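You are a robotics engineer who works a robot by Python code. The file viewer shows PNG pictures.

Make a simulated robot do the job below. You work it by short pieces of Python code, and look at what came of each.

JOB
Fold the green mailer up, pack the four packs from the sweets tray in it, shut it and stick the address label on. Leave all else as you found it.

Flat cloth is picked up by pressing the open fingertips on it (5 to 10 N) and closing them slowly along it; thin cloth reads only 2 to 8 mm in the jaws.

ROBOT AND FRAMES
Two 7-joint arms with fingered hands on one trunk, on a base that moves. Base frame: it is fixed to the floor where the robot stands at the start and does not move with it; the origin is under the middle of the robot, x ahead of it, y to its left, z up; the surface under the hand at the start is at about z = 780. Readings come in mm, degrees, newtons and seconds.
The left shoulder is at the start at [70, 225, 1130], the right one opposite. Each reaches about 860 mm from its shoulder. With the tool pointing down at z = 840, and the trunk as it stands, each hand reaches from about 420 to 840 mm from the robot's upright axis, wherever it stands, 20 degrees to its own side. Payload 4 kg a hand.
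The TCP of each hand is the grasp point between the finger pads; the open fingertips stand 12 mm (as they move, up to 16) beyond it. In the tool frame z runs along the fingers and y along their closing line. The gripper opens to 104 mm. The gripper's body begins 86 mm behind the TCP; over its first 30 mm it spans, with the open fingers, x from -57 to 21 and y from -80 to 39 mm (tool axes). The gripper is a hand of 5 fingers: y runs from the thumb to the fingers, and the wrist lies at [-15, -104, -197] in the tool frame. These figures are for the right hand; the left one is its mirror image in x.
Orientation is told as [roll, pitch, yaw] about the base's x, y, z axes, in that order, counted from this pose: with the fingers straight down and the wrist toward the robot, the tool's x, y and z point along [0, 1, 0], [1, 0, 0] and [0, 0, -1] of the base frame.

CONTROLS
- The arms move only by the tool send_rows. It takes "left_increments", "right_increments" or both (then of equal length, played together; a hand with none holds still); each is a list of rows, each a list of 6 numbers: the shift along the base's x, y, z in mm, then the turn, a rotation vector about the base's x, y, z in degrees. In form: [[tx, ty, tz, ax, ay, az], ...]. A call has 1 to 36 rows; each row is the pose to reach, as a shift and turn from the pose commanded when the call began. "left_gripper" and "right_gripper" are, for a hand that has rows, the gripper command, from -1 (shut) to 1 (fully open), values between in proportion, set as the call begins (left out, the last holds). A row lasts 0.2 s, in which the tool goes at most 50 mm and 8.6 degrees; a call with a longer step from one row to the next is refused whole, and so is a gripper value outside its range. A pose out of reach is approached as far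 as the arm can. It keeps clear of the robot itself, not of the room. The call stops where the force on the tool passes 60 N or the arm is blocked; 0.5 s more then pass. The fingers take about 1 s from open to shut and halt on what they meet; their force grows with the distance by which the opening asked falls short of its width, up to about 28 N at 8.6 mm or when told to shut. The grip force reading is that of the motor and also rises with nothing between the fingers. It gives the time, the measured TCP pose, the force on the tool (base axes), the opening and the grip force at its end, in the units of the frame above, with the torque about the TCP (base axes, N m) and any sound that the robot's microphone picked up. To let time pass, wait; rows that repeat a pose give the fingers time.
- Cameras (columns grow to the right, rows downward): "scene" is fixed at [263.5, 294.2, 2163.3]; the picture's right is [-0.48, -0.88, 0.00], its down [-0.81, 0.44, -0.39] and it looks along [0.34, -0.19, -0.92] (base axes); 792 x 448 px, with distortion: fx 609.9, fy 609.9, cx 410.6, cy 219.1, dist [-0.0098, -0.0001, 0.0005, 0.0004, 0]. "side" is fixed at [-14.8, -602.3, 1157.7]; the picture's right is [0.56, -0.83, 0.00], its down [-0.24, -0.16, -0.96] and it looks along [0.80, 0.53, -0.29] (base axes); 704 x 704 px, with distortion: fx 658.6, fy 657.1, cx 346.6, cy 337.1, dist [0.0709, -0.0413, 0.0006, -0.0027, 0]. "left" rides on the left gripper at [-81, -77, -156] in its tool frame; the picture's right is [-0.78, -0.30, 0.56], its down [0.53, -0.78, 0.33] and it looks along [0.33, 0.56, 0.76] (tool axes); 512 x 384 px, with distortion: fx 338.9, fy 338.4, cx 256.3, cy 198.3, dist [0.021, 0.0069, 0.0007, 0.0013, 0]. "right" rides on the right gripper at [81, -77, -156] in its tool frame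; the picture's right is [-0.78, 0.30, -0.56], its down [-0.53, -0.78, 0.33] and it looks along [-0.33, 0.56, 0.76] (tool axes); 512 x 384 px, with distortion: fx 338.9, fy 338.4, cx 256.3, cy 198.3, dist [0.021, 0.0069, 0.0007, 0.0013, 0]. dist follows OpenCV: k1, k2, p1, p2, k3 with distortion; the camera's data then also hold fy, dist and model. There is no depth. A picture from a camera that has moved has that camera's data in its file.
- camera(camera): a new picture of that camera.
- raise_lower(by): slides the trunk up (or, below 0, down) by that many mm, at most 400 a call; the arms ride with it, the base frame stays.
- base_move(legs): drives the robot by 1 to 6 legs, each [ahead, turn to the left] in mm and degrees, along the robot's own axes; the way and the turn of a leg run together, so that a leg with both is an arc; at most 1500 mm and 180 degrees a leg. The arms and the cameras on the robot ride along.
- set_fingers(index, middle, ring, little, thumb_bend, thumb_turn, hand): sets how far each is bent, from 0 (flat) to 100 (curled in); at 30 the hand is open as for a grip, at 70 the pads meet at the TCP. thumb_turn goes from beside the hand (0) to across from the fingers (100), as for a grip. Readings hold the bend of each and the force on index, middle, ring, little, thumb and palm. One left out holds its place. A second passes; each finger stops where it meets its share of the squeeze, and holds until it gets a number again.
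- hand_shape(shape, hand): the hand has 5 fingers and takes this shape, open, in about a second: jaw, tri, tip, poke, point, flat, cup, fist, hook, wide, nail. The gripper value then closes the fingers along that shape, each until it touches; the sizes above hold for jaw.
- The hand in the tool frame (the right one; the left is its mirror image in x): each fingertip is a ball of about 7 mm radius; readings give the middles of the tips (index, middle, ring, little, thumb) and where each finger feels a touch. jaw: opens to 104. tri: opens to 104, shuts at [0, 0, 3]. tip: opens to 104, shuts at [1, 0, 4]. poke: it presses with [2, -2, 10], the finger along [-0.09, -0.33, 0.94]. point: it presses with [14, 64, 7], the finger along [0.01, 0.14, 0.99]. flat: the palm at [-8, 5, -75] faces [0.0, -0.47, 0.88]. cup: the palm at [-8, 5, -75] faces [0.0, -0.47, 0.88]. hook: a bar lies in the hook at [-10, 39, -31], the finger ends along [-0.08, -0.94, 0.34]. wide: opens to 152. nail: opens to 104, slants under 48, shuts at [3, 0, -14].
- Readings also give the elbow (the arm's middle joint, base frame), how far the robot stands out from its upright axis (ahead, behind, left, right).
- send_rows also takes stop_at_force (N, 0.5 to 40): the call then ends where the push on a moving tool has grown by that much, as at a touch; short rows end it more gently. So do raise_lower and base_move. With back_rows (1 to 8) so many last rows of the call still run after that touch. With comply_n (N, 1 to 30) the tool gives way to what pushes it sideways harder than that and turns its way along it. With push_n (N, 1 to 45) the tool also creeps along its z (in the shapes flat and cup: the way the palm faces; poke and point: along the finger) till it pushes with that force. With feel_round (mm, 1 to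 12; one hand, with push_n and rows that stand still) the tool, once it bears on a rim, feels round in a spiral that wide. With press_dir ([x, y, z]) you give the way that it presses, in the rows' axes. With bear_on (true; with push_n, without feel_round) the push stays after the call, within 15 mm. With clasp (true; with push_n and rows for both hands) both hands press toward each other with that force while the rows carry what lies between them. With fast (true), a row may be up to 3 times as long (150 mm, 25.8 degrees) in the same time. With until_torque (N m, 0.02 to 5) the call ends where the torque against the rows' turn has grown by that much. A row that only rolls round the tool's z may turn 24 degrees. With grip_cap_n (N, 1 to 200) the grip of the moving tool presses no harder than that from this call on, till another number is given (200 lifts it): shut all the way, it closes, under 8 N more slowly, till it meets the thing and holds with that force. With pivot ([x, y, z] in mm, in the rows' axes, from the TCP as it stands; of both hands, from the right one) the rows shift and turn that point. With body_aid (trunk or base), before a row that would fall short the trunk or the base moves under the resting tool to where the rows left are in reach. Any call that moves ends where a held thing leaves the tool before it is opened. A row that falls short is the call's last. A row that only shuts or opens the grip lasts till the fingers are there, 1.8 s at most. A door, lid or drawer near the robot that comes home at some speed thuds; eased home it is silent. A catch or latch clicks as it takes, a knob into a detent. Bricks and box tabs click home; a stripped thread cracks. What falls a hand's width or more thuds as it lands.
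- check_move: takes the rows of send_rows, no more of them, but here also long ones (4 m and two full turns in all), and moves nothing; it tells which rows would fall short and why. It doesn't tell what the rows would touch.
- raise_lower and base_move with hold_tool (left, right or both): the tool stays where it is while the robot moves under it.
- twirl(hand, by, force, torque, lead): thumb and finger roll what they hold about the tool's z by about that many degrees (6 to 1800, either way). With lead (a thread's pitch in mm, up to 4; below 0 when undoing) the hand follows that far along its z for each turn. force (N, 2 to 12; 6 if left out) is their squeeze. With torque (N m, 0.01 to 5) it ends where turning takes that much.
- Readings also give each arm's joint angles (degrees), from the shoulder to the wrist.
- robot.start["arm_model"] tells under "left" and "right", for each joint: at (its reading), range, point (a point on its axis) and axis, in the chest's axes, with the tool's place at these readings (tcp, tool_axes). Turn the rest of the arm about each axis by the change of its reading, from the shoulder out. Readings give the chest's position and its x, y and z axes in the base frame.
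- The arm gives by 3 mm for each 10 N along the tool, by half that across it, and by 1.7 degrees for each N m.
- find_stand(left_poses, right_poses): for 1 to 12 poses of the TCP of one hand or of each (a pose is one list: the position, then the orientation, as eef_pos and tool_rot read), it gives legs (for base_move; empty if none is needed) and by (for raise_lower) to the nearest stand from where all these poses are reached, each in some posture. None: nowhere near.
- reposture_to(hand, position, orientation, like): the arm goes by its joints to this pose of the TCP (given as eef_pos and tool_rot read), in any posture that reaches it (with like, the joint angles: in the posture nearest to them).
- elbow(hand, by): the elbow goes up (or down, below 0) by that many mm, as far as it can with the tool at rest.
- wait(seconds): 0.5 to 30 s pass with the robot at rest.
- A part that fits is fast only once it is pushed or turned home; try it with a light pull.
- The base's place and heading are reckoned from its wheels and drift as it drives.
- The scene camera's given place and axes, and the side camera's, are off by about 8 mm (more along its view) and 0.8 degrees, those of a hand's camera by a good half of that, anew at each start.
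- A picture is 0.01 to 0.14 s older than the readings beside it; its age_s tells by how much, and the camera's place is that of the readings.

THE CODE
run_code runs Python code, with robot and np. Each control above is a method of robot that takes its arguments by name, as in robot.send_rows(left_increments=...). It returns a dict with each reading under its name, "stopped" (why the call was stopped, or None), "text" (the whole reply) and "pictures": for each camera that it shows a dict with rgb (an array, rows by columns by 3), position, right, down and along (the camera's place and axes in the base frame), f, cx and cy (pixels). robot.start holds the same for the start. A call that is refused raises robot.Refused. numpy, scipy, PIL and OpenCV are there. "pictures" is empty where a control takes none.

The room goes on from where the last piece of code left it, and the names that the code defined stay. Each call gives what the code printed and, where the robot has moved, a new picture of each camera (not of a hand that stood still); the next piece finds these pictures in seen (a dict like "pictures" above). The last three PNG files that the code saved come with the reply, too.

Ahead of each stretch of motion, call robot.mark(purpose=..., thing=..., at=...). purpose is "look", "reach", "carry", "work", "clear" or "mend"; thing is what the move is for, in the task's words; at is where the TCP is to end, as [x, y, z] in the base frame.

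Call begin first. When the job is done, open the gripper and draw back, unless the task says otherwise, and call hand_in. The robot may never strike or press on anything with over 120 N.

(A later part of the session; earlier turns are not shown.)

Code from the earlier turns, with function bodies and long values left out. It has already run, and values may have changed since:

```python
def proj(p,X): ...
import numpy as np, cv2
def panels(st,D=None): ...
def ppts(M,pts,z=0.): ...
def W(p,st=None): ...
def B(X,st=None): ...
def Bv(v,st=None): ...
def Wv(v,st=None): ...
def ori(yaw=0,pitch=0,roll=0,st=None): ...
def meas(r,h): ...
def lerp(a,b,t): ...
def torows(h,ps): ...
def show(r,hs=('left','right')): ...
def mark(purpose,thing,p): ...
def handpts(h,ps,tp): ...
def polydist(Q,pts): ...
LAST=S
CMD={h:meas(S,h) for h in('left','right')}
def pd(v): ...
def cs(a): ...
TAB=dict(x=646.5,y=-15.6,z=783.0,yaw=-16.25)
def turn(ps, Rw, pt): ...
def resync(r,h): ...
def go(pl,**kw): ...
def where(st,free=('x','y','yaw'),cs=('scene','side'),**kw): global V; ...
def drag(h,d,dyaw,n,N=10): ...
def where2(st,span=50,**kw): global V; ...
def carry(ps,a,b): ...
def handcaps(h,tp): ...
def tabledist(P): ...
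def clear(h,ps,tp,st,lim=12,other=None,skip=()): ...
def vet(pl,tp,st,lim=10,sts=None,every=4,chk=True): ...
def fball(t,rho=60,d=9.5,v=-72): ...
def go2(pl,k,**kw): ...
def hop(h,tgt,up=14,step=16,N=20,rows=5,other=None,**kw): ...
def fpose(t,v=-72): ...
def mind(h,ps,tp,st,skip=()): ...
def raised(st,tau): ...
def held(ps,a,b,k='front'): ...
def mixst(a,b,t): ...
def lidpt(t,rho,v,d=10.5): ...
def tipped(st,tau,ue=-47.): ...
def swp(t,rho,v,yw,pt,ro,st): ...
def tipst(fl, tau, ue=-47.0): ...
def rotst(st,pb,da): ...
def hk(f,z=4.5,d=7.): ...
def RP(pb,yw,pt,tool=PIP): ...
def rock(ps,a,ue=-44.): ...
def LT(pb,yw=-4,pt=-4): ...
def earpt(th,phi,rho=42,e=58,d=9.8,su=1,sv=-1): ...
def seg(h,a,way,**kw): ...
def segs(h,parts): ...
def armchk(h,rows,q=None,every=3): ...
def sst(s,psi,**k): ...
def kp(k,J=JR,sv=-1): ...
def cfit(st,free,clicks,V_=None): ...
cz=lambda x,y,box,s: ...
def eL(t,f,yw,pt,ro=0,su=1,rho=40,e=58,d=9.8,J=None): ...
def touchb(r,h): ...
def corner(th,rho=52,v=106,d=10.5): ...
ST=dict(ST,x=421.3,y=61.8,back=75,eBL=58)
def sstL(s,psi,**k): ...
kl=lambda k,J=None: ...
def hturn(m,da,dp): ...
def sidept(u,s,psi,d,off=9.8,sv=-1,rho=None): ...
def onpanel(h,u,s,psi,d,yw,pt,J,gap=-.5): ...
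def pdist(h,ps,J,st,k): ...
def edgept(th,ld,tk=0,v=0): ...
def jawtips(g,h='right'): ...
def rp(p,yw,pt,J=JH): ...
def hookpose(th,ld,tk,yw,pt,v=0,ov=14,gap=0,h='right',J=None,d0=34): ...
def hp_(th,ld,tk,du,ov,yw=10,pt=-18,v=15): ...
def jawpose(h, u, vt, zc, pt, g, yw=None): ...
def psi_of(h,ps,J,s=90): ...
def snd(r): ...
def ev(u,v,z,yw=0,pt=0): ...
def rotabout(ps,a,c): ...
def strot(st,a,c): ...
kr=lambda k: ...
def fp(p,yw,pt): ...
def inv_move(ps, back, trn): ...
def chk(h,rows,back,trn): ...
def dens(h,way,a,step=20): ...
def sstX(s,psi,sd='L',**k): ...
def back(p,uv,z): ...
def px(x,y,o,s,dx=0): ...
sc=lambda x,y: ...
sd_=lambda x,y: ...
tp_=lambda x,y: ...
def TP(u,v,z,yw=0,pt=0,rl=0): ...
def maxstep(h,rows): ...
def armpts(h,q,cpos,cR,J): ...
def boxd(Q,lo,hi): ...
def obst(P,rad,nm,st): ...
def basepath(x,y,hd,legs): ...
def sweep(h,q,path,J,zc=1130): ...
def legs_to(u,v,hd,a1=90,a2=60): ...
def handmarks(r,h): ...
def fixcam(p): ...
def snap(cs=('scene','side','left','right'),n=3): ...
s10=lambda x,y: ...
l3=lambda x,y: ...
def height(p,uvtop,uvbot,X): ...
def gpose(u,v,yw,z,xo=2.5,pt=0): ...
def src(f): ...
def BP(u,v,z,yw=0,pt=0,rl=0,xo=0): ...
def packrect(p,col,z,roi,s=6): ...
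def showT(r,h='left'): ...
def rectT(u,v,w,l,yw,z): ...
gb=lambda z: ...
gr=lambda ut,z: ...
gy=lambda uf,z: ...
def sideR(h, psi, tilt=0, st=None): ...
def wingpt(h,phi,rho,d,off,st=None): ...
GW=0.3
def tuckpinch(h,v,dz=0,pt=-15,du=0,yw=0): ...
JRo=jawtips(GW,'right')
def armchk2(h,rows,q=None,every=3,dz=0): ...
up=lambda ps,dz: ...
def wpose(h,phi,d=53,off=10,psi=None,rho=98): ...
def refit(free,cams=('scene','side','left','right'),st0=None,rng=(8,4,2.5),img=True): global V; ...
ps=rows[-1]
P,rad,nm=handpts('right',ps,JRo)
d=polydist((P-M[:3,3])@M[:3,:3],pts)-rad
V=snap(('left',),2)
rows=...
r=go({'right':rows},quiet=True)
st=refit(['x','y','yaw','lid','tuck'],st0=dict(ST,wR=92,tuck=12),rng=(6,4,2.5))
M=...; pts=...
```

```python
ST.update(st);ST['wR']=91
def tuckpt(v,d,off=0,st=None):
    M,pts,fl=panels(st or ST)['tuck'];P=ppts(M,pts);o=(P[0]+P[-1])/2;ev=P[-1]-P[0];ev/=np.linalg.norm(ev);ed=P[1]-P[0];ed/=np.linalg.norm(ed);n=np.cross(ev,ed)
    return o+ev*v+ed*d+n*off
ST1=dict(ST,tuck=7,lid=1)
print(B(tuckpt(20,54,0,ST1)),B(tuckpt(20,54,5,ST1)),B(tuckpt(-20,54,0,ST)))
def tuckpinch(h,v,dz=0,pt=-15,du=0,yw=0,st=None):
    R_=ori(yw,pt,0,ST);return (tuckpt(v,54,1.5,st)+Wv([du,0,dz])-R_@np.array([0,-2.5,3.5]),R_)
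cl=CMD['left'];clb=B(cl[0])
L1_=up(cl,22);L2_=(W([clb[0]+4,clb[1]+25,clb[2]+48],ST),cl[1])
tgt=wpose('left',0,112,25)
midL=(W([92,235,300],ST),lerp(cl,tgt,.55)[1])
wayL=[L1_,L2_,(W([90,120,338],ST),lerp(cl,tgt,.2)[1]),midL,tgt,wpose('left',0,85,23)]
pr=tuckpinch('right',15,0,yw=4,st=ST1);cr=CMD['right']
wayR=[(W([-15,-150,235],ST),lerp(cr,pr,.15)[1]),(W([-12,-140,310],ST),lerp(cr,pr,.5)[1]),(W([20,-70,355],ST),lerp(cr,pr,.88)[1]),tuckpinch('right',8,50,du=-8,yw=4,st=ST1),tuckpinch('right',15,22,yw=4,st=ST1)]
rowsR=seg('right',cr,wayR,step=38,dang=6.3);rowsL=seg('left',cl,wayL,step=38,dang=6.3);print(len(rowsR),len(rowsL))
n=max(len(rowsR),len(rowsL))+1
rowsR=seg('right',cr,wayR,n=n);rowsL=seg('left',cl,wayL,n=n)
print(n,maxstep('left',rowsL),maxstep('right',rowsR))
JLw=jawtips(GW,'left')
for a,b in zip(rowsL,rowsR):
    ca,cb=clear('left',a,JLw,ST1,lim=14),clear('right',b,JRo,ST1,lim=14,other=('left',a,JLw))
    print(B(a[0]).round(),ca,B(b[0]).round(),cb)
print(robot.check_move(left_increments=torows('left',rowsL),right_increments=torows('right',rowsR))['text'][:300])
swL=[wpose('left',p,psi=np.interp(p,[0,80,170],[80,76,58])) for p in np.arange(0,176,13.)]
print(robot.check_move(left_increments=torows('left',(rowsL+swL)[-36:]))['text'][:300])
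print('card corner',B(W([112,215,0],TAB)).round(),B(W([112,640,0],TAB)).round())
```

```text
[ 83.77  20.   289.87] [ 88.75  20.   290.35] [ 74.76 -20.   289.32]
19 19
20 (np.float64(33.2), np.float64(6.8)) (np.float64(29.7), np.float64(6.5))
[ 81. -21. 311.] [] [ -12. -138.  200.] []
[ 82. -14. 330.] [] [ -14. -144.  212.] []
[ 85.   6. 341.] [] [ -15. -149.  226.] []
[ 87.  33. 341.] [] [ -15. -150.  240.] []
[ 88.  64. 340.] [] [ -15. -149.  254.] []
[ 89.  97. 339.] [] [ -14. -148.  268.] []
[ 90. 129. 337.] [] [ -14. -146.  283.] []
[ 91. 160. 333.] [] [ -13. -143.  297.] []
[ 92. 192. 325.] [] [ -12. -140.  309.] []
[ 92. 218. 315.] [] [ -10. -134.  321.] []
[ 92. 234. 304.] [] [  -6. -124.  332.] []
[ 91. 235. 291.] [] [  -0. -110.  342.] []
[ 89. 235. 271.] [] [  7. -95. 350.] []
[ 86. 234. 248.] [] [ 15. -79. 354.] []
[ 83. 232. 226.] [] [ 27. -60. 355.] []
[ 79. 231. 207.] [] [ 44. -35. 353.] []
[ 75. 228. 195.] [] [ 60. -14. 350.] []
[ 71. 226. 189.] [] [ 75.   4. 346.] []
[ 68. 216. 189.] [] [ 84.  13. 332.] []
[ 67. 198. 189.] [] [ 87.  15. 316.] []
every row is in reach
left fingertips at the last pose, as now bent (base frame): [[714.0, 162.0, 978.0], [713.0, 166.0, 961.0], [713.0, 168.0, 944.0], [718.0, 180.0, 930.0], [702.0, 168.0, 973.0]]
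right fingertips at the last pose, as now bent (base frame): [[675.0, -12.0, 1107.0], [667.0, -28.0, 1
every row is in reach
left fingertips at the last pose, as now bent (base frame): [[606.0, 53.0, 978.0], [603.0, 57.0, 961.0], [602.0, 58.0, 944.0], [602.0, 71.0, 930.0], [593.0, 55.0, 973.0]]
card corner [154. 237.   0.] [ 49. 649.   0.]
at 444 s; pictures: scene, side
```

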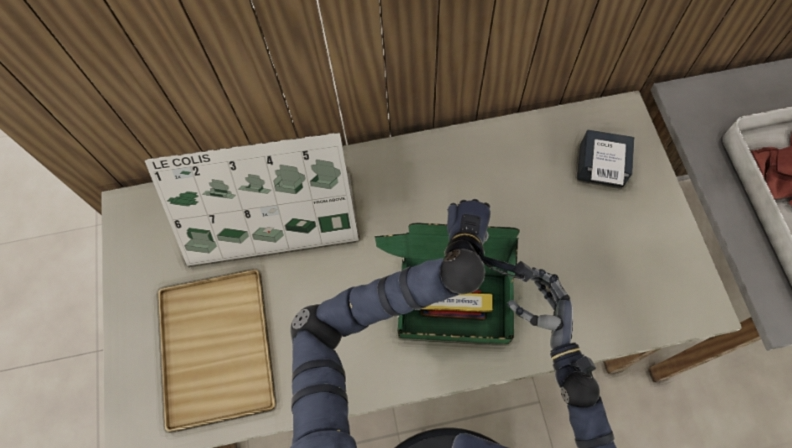

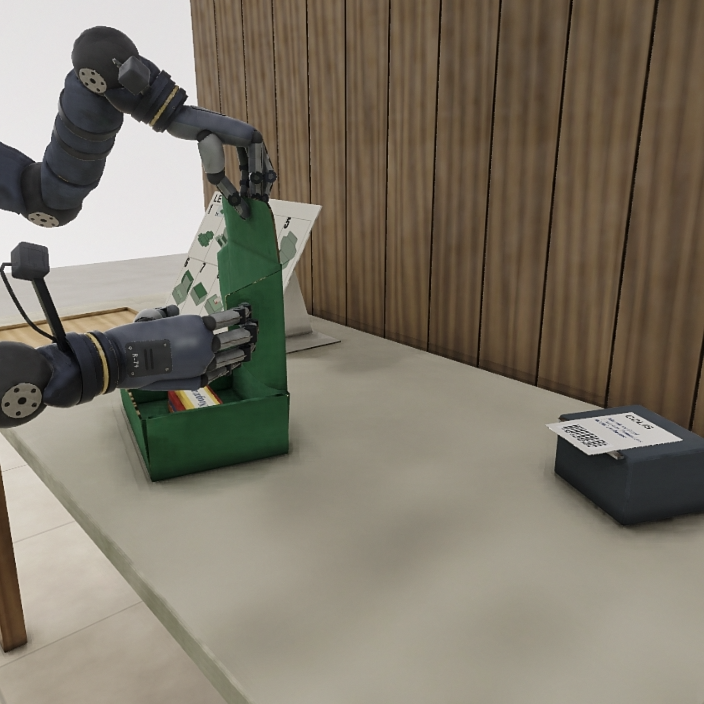

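```python
mark('clear','green mailer (tuck)',L1_[0])
r=go({'left':[CMD['left']]*2},left_gripper=GW,quiet=True);show(r,('left',))
mark('reach','green mailer (lid and left wing)',rowsL[-1][0])
r=go({'left':rowsL,'right':rowsR},quiet=True);show(r)
st=refit(['x','y','yaw','lid','tuck','wL'],st0=ST1,rng=(8,4,2.5))
```

```text
t 445.3 stopped: None []
  left tcp [ 78.1 -21.3 293. ] rpy [  0.2 -14.9  -7.6] err [-2.5  0.  -0.4] 0.3 F [-0.2 -0.5  0. ] ff [0.0, 0.1, 0.0, 0.0, 0.0, 0.0] gap 67.7
    ix [117.8 -31.4 299.3] mid [118.9 -15.7 299.5] th [ 38.5 -15.2 279.3] q [ 60.  16. -54. 110.  19. -97.  53.] elb [ 572.  335. 1077.]
  resynced left
t 449.7 stopped: None []
  left tcp [ 65.5 194.7 189.7] rpy [-89.7   0.3   8.2] err [0. 0. 0.] 0.0 F [-0.5 -0.2  0.6] ff [0.0, 0.0, 0.0, 0.0, 0.0, 0.1] gap 67.7
    ix [106.6 196.2 194.3] mid [105.6 196.5 178.6] th [ 24.1 185.8 189.2] q [  7.  20.  11.  89. 102. -56.  12.] elb [395. 489. 928.]
  right tcp [ 88.3  14.5 316.2] rpy [ -0.1 -15.    3.8] err [ 1.5 -0.6  0.2] 0.3 F [-0.2  0.3  0.9] ff [0.1, 0.1, 0.1, 0.0, 0.0, 0.1] gap 66.5
    ix [128.5  23.3 323. ] mid [130.    6.4 322.7] th [ 48.4  11.7 303.2] q [ 72.   9. -65. 101.  24. -98.  65.] elb [ 309. -163. 1139.]
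fit n 462 med 1.0 {'x': (553.4, 0.2), 'y': (31.6, 0.2), 'yaw': (-30.6, 0.1), 'lid': (-0.8, 0.1), 'tuck': (3.0, 0.4), 'wL': (0.1, 0.4)}
at 450 s; pictures: scene, right, left, side, a.png, b.png
```

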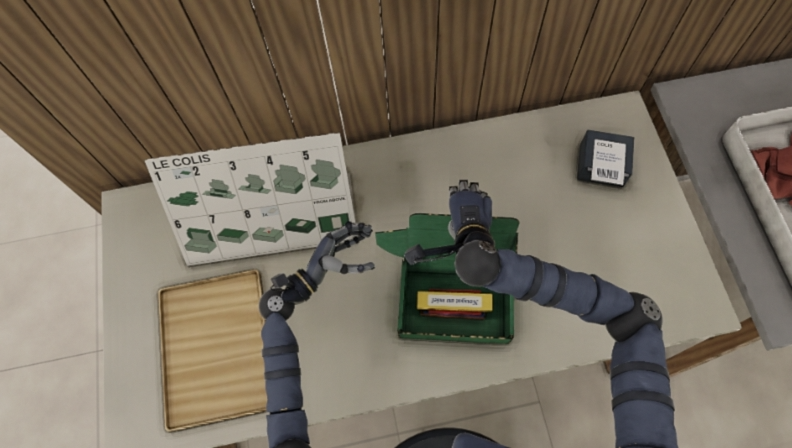

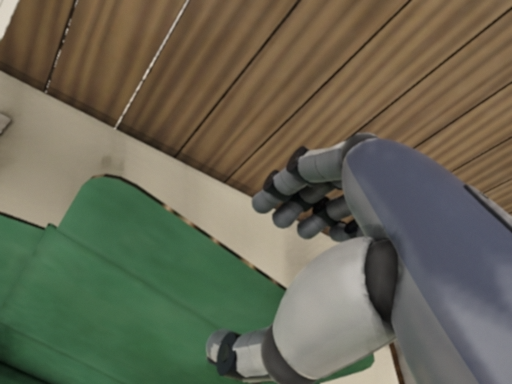

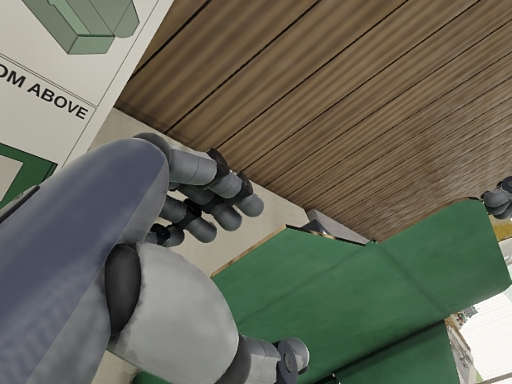

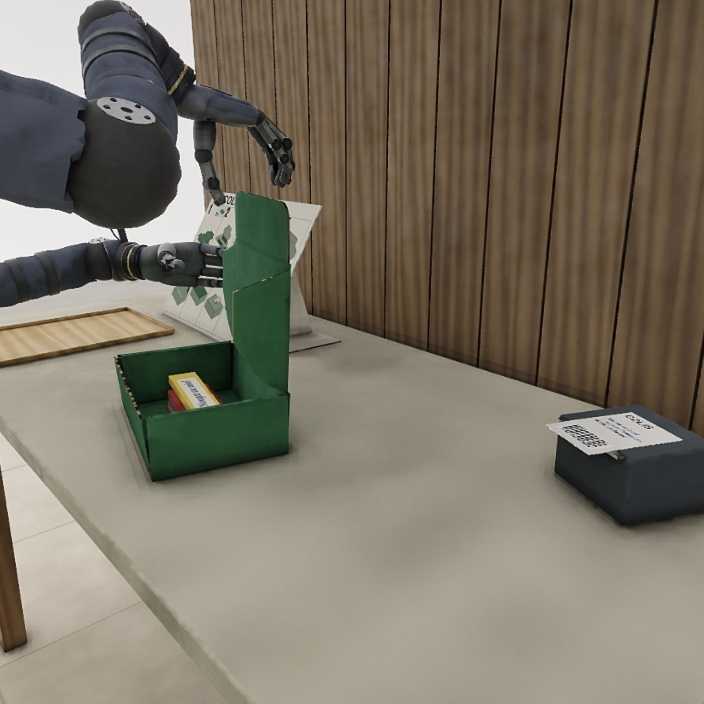

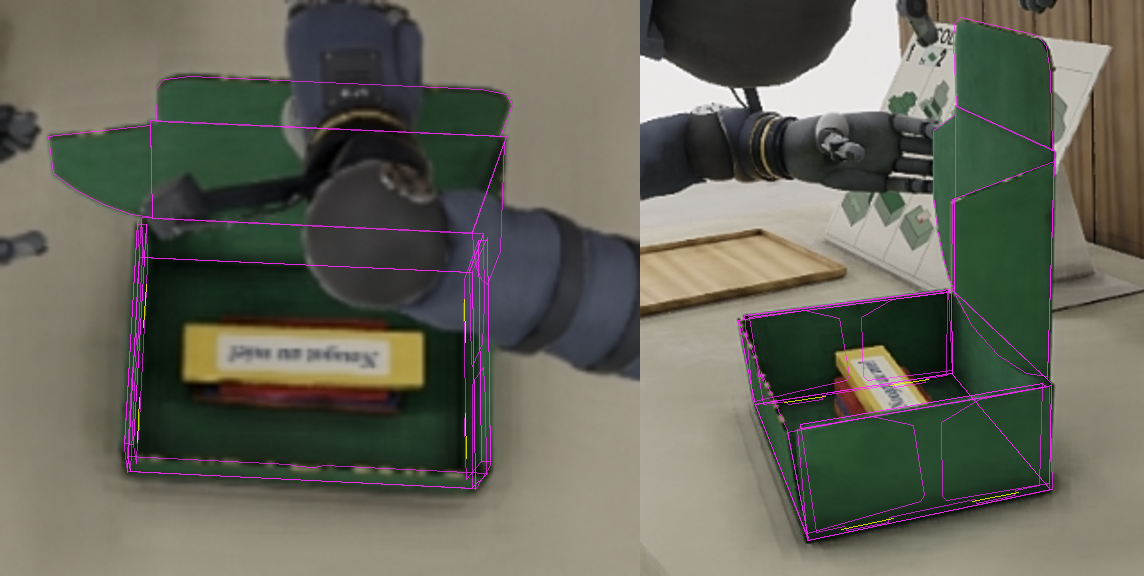

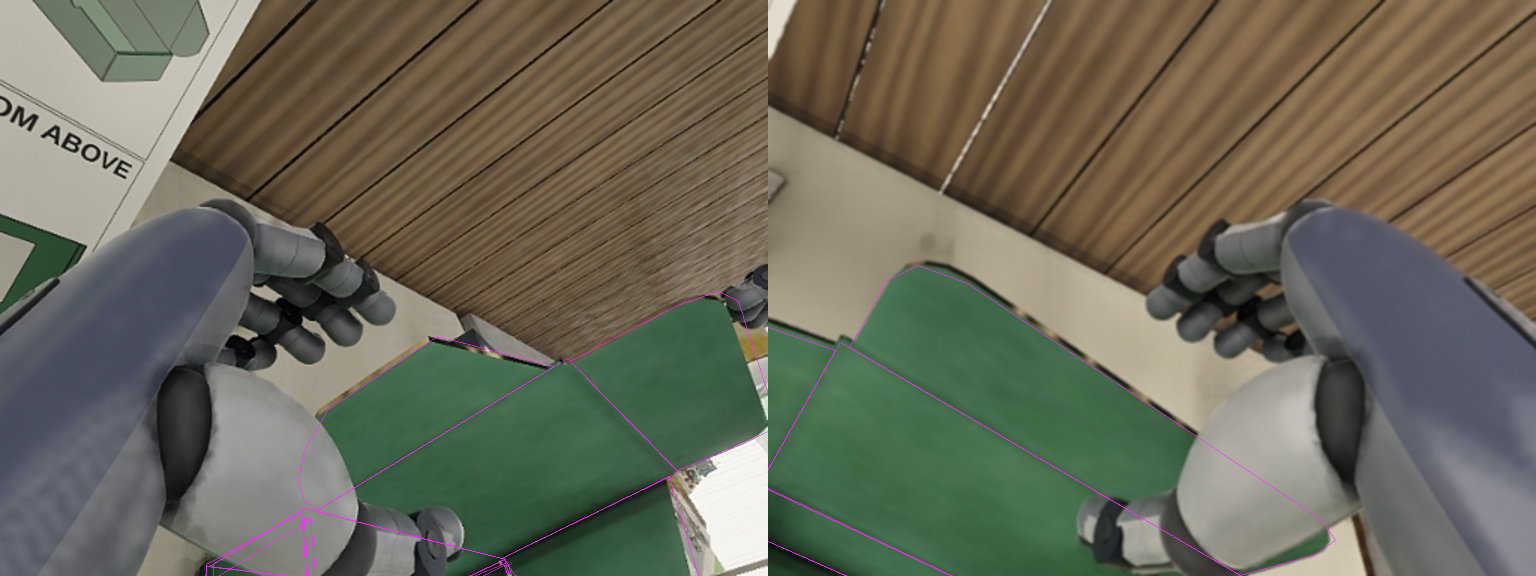

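```python
ST.update(st);ST2=dict(ST,tuck=9)
pr=tuckpinch('right',15,0,yw=4,st=ST2)
rr=seg('right',CMD['right'],[pr],n=3);rl=seg('left',CMD['left'],[wpose('left',0,53,22)],n=3)
print(B(pr[0]).round(1),[clear('left',a,JLw,ST,lim=8) for a in rl])
r=go({'left':rl,'right':rr},quiet=True)
r=go({'right':[CMD['right']]*5},right_gripper=-1,grip_cap_n=20,quiet=True);show(r);print(touchb(r,'right'))
st=refit(['x','y','yaw','lid','tuck','wL'],st0=dict(ST,tuck=10),rng=(8,4,2.5))
```

```text
[ 91.6  15.1 293.8] [['ix-wL:8'], [], []]
t 454.3 stopped: None ['right_touch: [[5.7, 0.8, 2.2], [-9.9, -1.1, 3.4], [-26.8, -2.3, -2.0], [-42.7, -2.2, -12.4], [-0.6, -2.7, 4.3]]']
  left tcp [ 74.  168.4 186.2] rpy [-89.9  -0.1   7.7] err [ 1.6  2.2 -1. ] 0.3 F [ 0.1 -0.   0.2] ff [0.0, 0.0, 0.1, 0.0, 0.1, 0.0] gap 67.7
    ix [115.1 169.6 191.1] mid [114.2 169.8 175.4] th [ 32.6 159.9 185.4] q [  8.  18.   8.  89. 100. -54.  11.] elb [395. 472. 923.]
  right tcp [ 92.   13.5 294.1] rpy [ -0.1 -14.9   4.1] err [ 0.4 -1.6  0.3] 0.2 F [-0.6 -0.7 -0.4] ff [8.1, 6.5, 1.6, 2.4, 18.8, 0.0] gap 0.0
    ix [ 97.6  18.8 293.1] mid [ 96.    3.8 291.1] th [ 85.4  13.4 289. ] q [ 70.  10. -66. 100.  22. -95.  65.] elb [ 305. -164. 1126.]
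[array([ 93. ,  19.3, 292.2]), array([ 92.6,   3.6, 290.5]), array([ 91.2, -13.4, 295.5]), array([ 89.8, -29.5, 305.6]), array([ 90.6,  12.8, 289.3])]
fit n 428 med 0.92 {'x': (554.1, 0.2), 'y': (33.3, 0.2), 'yaw': (-32.0, 0.1), 'lid': (0.2, 0.1), 'tuck': (3.6, 0.4), 'wL': (-0.4, 0.4)}
at 454 s; pictures: scene, right, left, side, a.png, b.png
```

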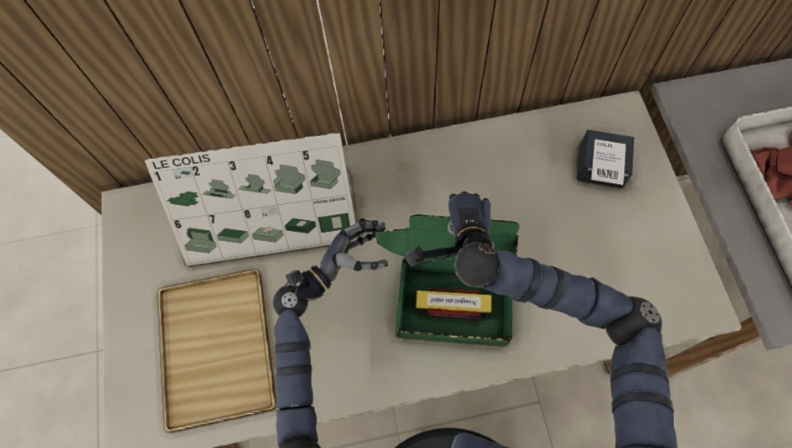

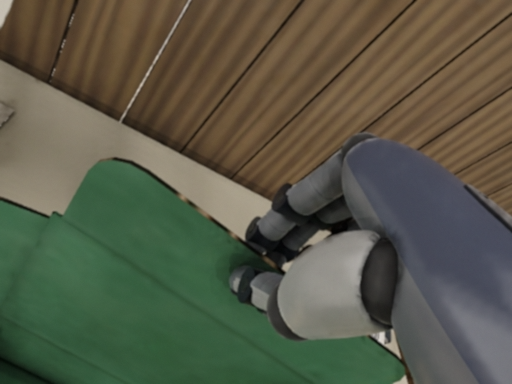

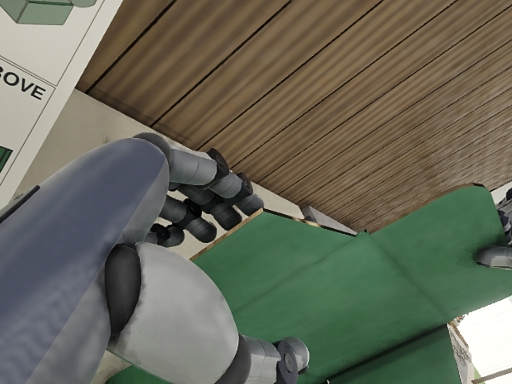

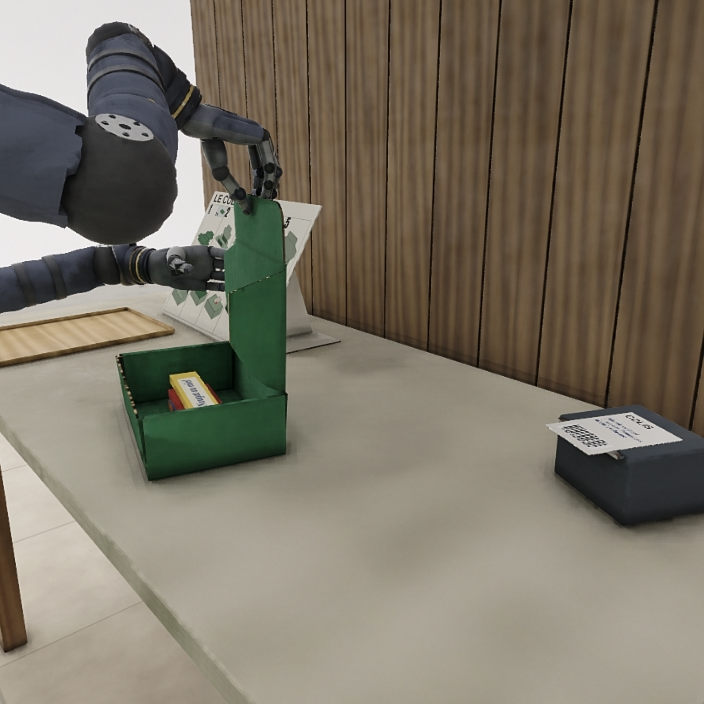

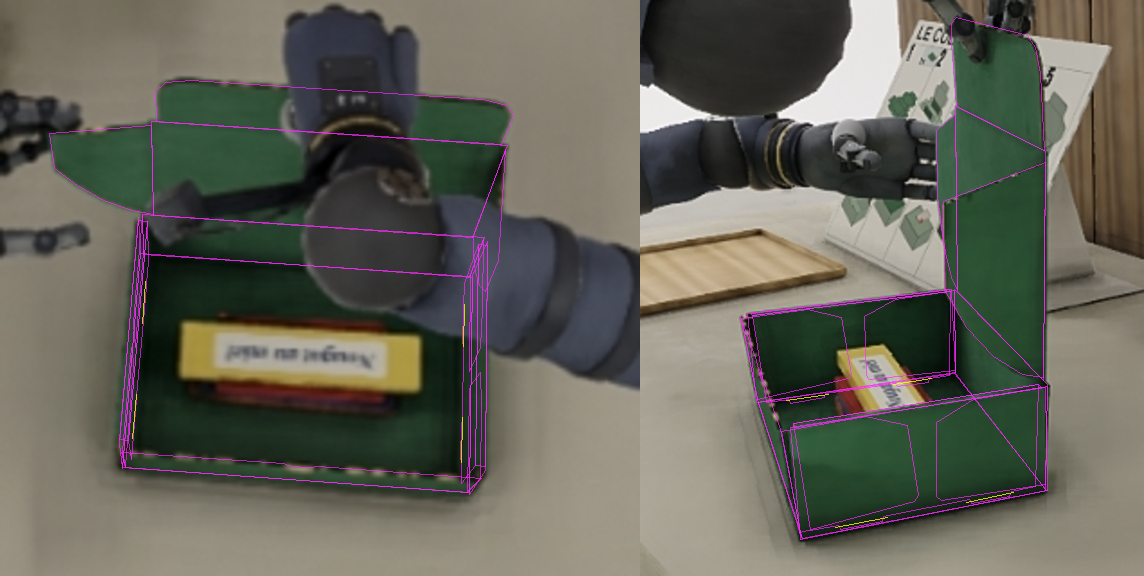

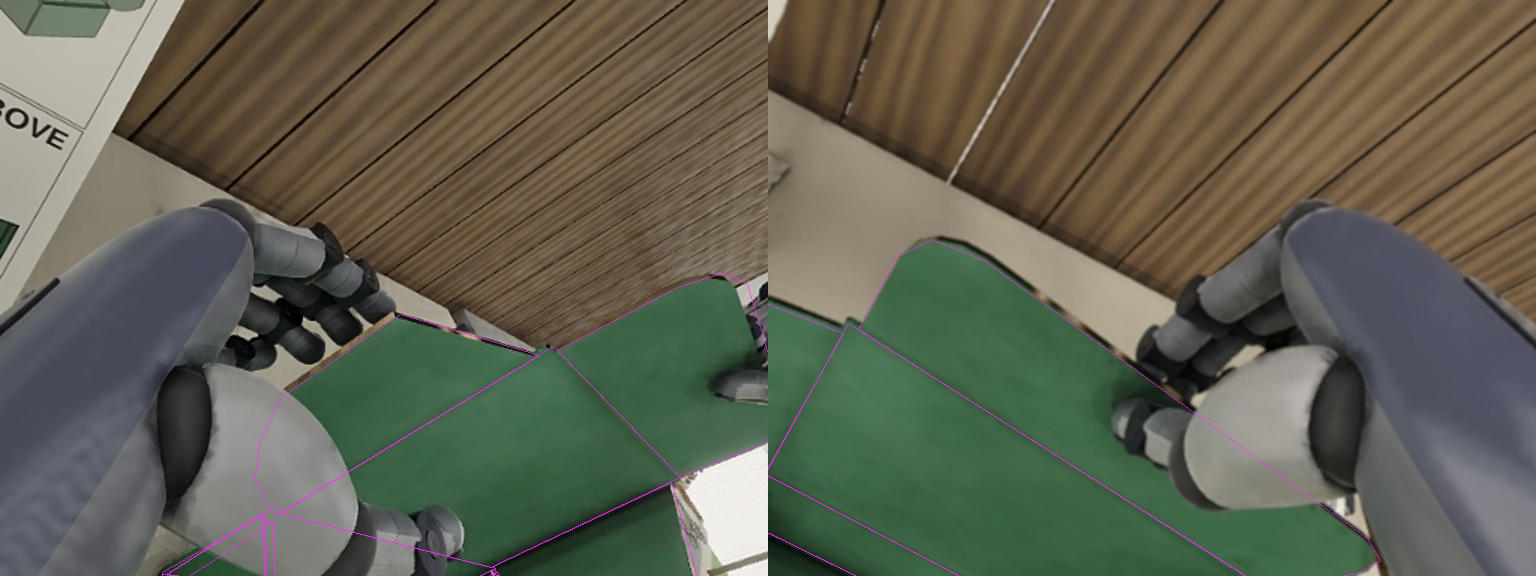

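```python
ST.update(st)
psiL=lambda p:np.interp(p,[0,80,170],[82,76,58])
sw=[wpose('left',p,52,psi=psiL(p)) for p in np.arange(0,120,9.)]
print(maxstep('left',sw),robot.check_move(left_increments=torows('left',sw))['text'][:30])
mark('work','green mailer (left wing)',wpose('left',170,psi=58)[0])
r=go({'left':sw},stop_at_force=9,quiet=True);show(r);print(touchb(r,'left') if 'left_touch' in r else None)
st=refit(['x','y','yaw','lid','tuck'],st0=dict(ST,wL=108),rng=(8,4,2.5))
```

```text
(np.float64(10.1), np.float64(1.8)) every row is in reach
left fin
t 459.8 stopped: None ['left_touch: [-, [15.1, 41.3, 12.0], -, -, -]', 'right_touch: [[7.2, 1.4, 2.1], [-9.9, -0.8, 3.5], [-26.7, -1.3, -0.6], [-40.0, 1.2, -11.4], [1.6, -2.6, 3.6]]']
  left tcp [ -0.   93.2 188.7] rpy [-89.8  -0.4  21.4] err [ 0.7  4.  -1.9] 0.4 F [0.1 2.4 0.1] ff [0.1, 2.4, 0.0, 0.1, 0.0, 0.0] gap 66.9
    ix [ 38.5 104.8 195.3] mid [ 38.8 104.2 178.1] th [-38.2  75.1 187.7] q [-12.  12.   1. 114.  81. -31.  24.] elb [282. 495. 909.]
  right tcp [ 91.5  14.6 294.3] rpy [ -0.1 -14.9   5.5] err [-0.1 -1.   0.5] 0.2 F [-1.5 -3.2  0.8] ff [5.6, 6.3, 3.6, 2.7, 18.7, 0.0] gap 0.0
    ix [ 96.6  21.9 291.8] mid [ 97.2   4.7 291.1] th [ 84.9  14.3 289.2] q [ 70.  10. -66. 100.  22. -95.  65.] elb [ 306. -164. 1128.]
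[None, array([ 42.9,  97.2, 173.8]), None, None, None]
fit n 391 med 0.95 {'x': (545.4, 0.2), 'y': (34.4, 0.1), 'yaw': (-31.2, 0.1), 'lid': (-3.2, 0.1), 'tuck': (6.5, 0.4)}
at 460 s; pictures: scene, left, side, a.png, b.png
```

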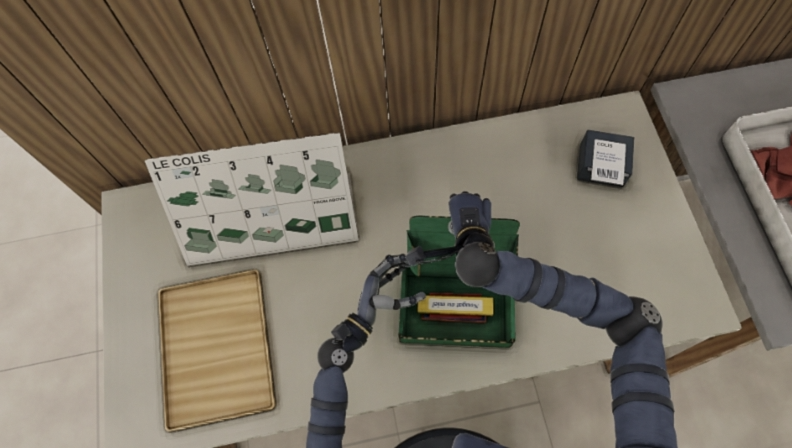

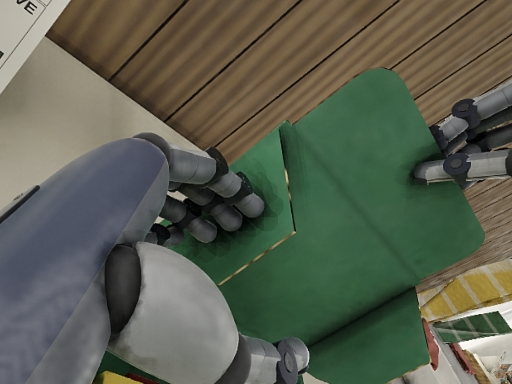

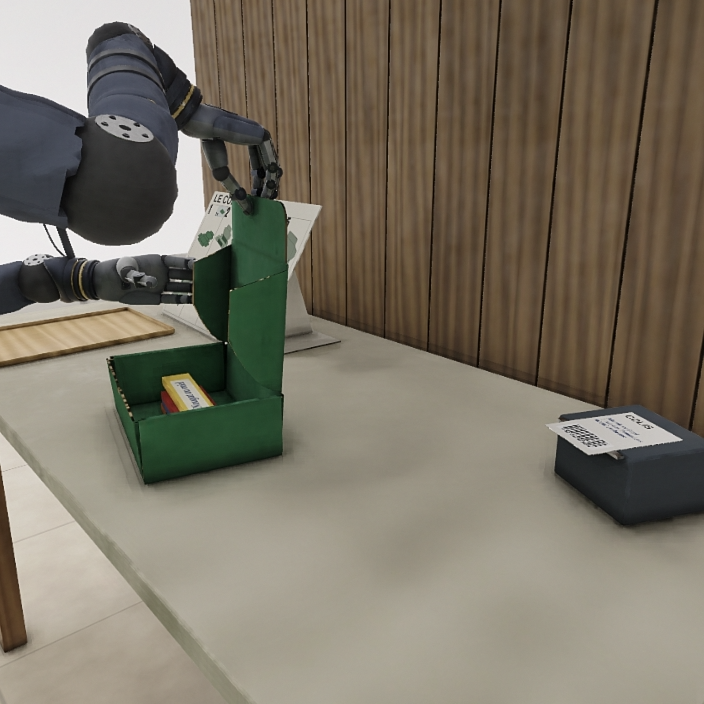

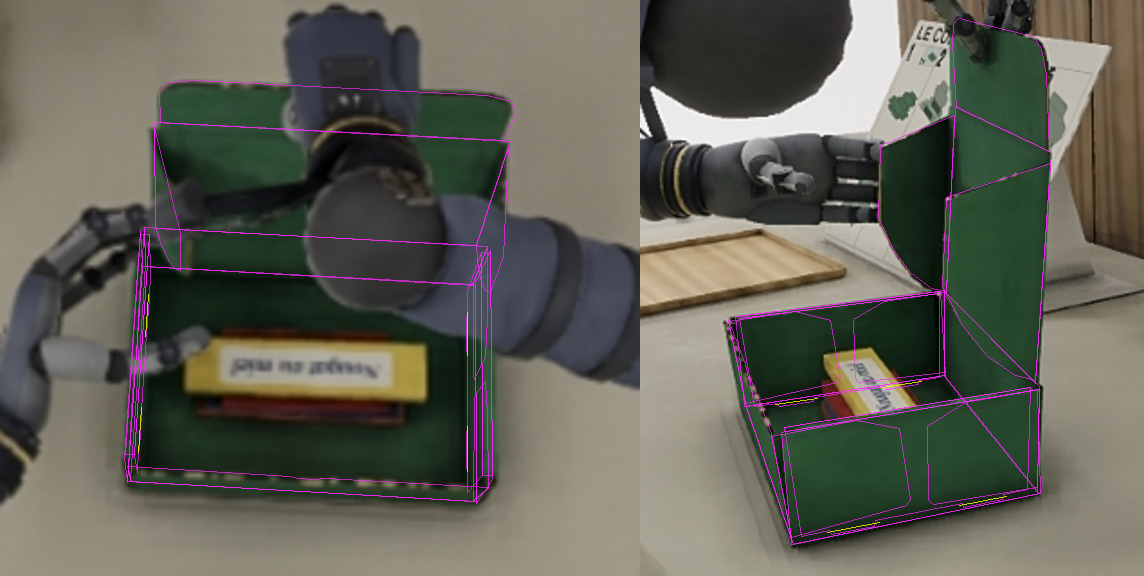

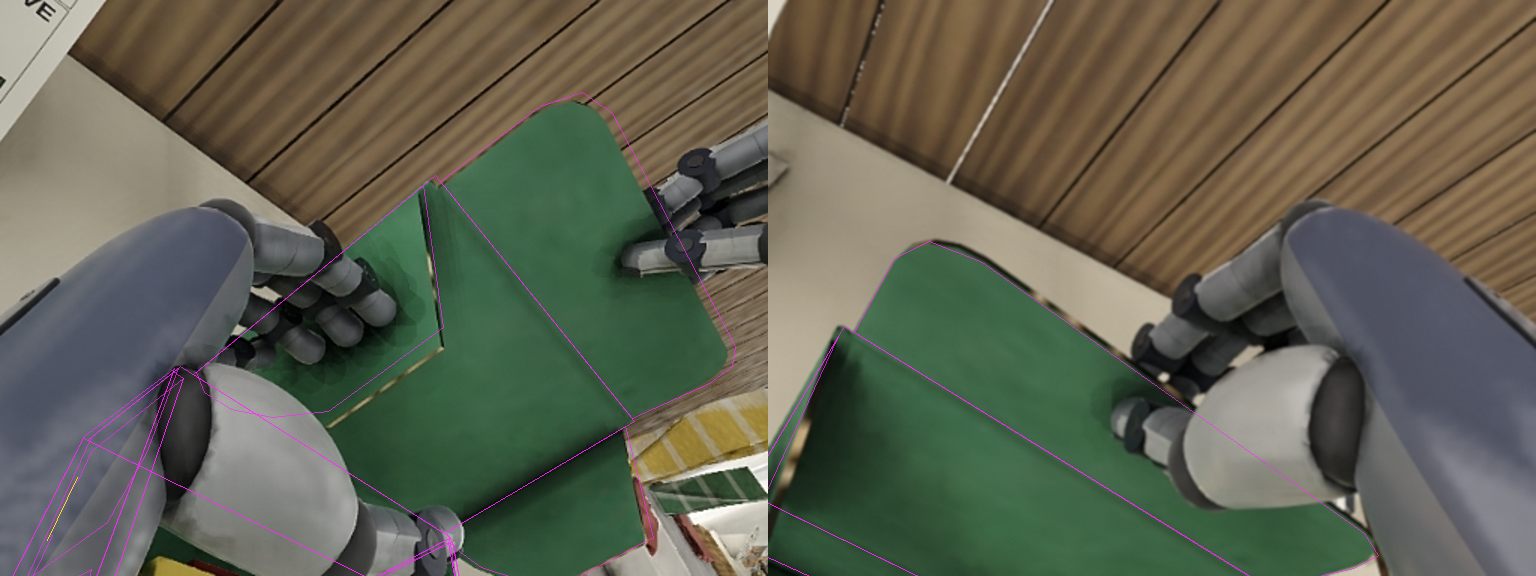

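```python
ST.update(st)
sw=[wpose('left',p,50,psi=psiL(p)) for p in (124,132,140,148,156,163,169,174)]
print(maxstep('left',sw),robot.check_move(left_increments=torows('left',sw))['text'][:30])
r=go({'left':sw},stop_at_force=8,quiet=True);show(r);print(touchb(r,'left') if 'left_touch' in r else None)
st=refit(['x','y','yaw','lid','tuck'],st0=dict(ST,wL=162,tuck=10),rng=(8,4,2.5))
for ph in range(150,178,4):
    M,pts,fl=panels(dict(st,wL=ph))['wL'];c=ppts(M,pts)[5];print(ph,B(c,st).round(1),(proj(V['right'],c[None])*1.5+[768,0]).round(1))
```

```text
(np.float64(9.7), np.float64(2.2)) every row is in reach
left fin
  resynced left
t 462.7 stopped: None ['left_touch: [[-2.8, 43.6, 11.5], -, -, -, -]', 'right_touch: [[8.1, 3.9, 3.1], [-10.9, -0.9, 3.6], [-26.7, -2.6, -1.9], -, [1.6, -0.7, 4.2]]']
  left tcp [ 44.4  51.5 188.1] rpy [-90.1  -0.1  31.9] err [0. 0. 0.] 0.0 F [-0.7  0.2 -0.4] ff [1.4, 0.0, 0.1, 0.1, 0.1, 0.0] gap 68.6
    ix [ 80.1  69.9 194.5] mid [ 80.5  69.2 177.3] th [ 10.1  26.7 187.3] q [ -9.   2.  -7. 113.  46. -19.  46.] elb [267. 440. 899.]
  right tcp [101.3  16.9 292.8] rpy [  0.  -14.9   4.7] err [ 1.5 -0.9 -1. ] 0.2 F [ 0.9 -1.8 -0.5] ff [7.7, 6.9, 2.8, 0.0, 16.6, 0.0] gap 0.0
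    ix [109.9  24.7 291.2] mid [106.8   6.9 289.6] th [ 95.9  19.2 289. ] q [ 70.  10. -66. 100.  22. -95.  65.] elb [ 304. -161. 1126.]
[array([ 87.4,  64.7, 191. ]), None, None, None, None]
fit n 309 med 1.01 {'x': (561.6, 0.3), 'y': (41.1, 0.2), 'yaw': (-38.5, 0.1), 'lid': (-1.3, 0.2), 'tuck': (10.6, 0.5)}
150 [ 59.6  56.2 207.9] [[909.5 475.7]]
154 [ 63.8  54.  207.7] [[920.8 470.7]]
158 [ 68.1  52.  207.4] [[931.3 465.2]]
162 [ 72.5  50.4 207.1] [[940.9 459.3]]
166 [ 77.   49.1 206.8] [[949.8 453. ]]
170 [ 81.6  48.2 206.5] [[957.9 446.3]]
174 [ 86.2  47.5 206.2] [[965.1 439.3]]
at 463 s; pictures: scene, left, side, a.png, b.png
```

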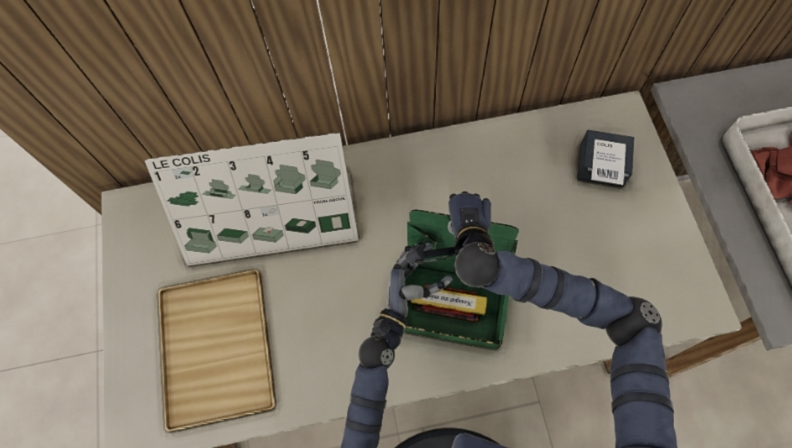

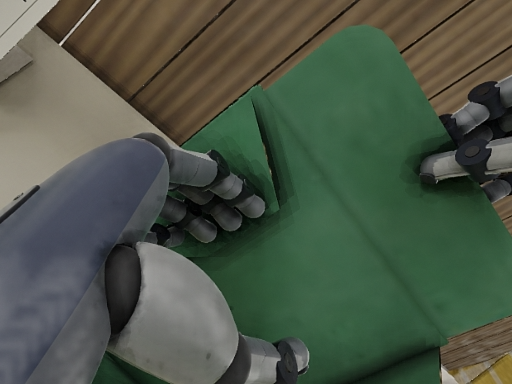

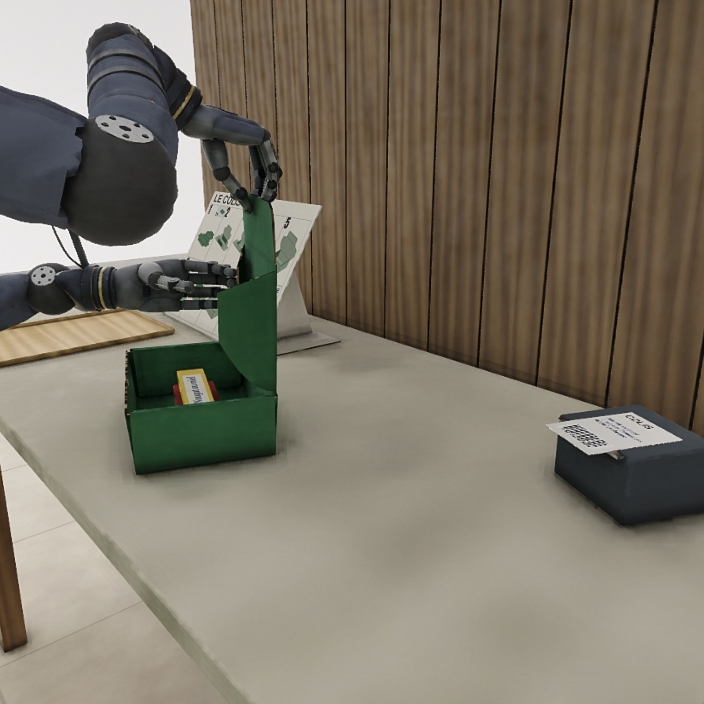

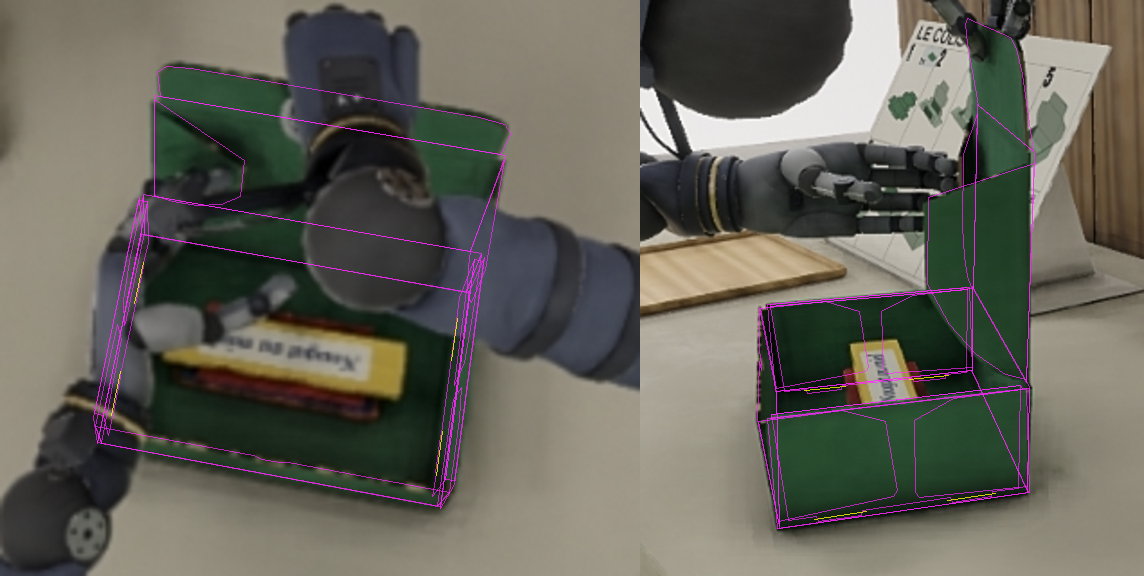

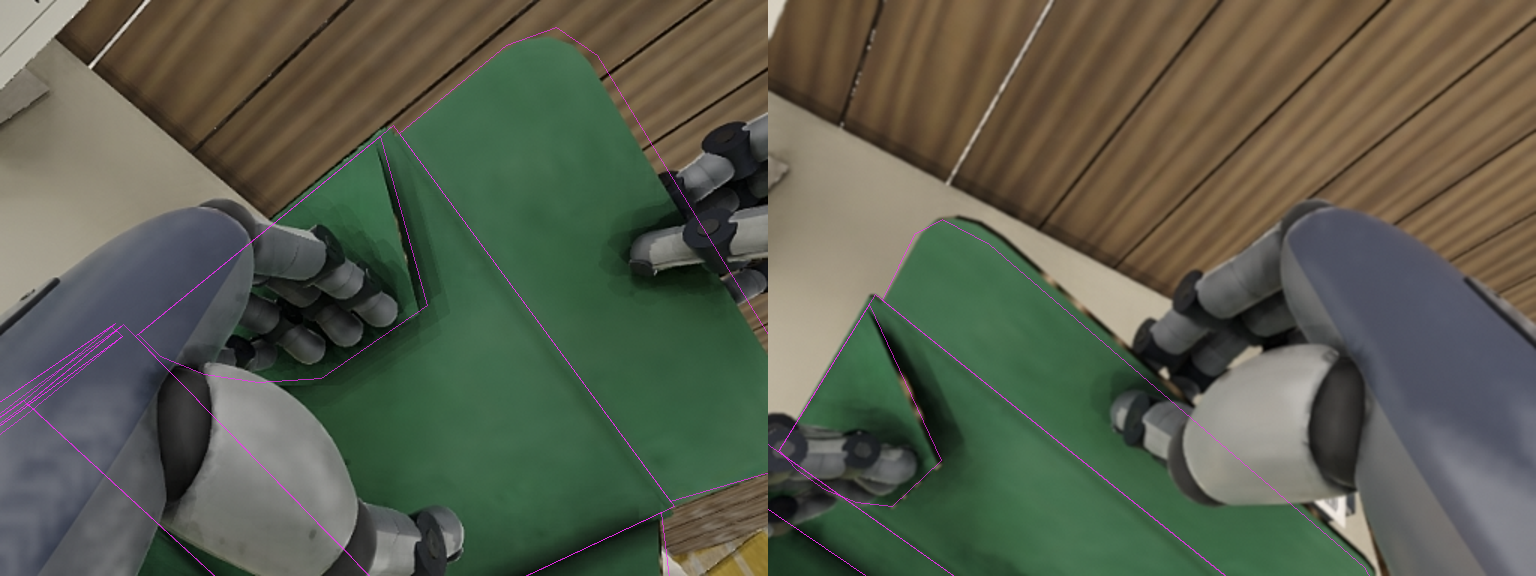

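```python
ST.update(st)
p,R_=meas(LAST,'left');tipm=p+R_@np.array(LAST['left_fingertips'][1]);zz=Bv(R_[:,2]);psi0=np.degrees(np.arctan2(-zz[1],zz[0]));print('mid tip',B(tipm).round(1),'model',B(wingpt('left',160,98,58,10)[0]).round(1),psi0)
sw=[wpose('left',p,d,psi=psi0) for p,d in ((166,56),(171,55),(176,55))]
r=go({'left':sw},stop_at_force=6,quiet=True);show(r);print(touchb(r,'left') if 'left_touch' in r else None)
st=refit(['x','y','yaw','lid','tuck'],st0=dict(ST,wL=168,tuck=10),rng=(8,4,2.5))
for ph in range(158,180,4):
    M,pts,fl=panels(dict(st,wL=ph))['wL'];c=ppts(M,pts)[5];print(ph,B(c,st).round(1),(proj(V['right'],c[None])*1.5+[768,0]).round(1))
```

```text
mid tip [ 62.5  63.6 177.3] model [ 62.2  63.4 179.3] 50.79348053123545
t 463.8 stopped: None ['left_touch: [[-5.5, 43.2, 10.9], -, -, -, -]', 'right_touch: [[8.3, 3.8, 3.2], [-7.9, -0.6, 2.9], [-26.4, -3.5, -2.1], -, [0.9, -1.3, 3.4]]']
  left tcp [ 43.7  38.4 190.2] rpy [-90.1  -0.1  39.3] err [-0.3 -0.   0.8] 0.2 F [-0.7  1.5 -0.4] ff [2.7, 0.2, 0.1, 0.0, 0.0, 0.0] gap 66.8
    ix [ 76.7  61.3 196.6] mid [ 77.2  60.7 179.4] th [ 12.9   9.4 189.4] q [ -7.   1.  -7. 111.  46. -20.  46.] elb [276. 427. 900.]
  right tcp [ 89.8  14.2 292.8] rpy [  0.  -14.9  12. ] err [ 1.6 -0.8 -1. ] 0.2 F [ 1.2 -1.5 -0.7] ff [7.8, 9.7, 1.6, 0.0, 17.0, 0.0] gap 0.0
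    ix [ 97.4  23.  291.2] mid [ 95.2   6.7 290.1] th [ 84.2  15.8 289. ] q [ 70.  10. -66. 100.  22. -95.  65.] elb [ 304. -161. 1126.]
[array([ 84. ,  57.3, 195.8]), None, None, None, None]
fit n 309 med 0.75 {'x': (571.1, 0.3), 'y': (41.1, 0.2), 'yaw': (-41.7, 0.1), 'lid': (0.7, 0.1), 'tuck': (9.0, 0.4)}
158 [ 63.6  52.  206.7] [[933.9 451.1]]
162 [ 68.1  50.4 206.6] [[943.7 445.9]]
166 [ 72.6  49.1 206.4] [[952.8 440.3]]
170 [ 77.2  48.2 206.3] [[961.2 434.2]]
174 [ 81.8  47.5 206.1] [[968.8 427.9]]
178 [ 86.5  47.2 206. ] [[975.7 421.2]]
at 464 s; pictures: scene, left, side, a.png, b.png
```

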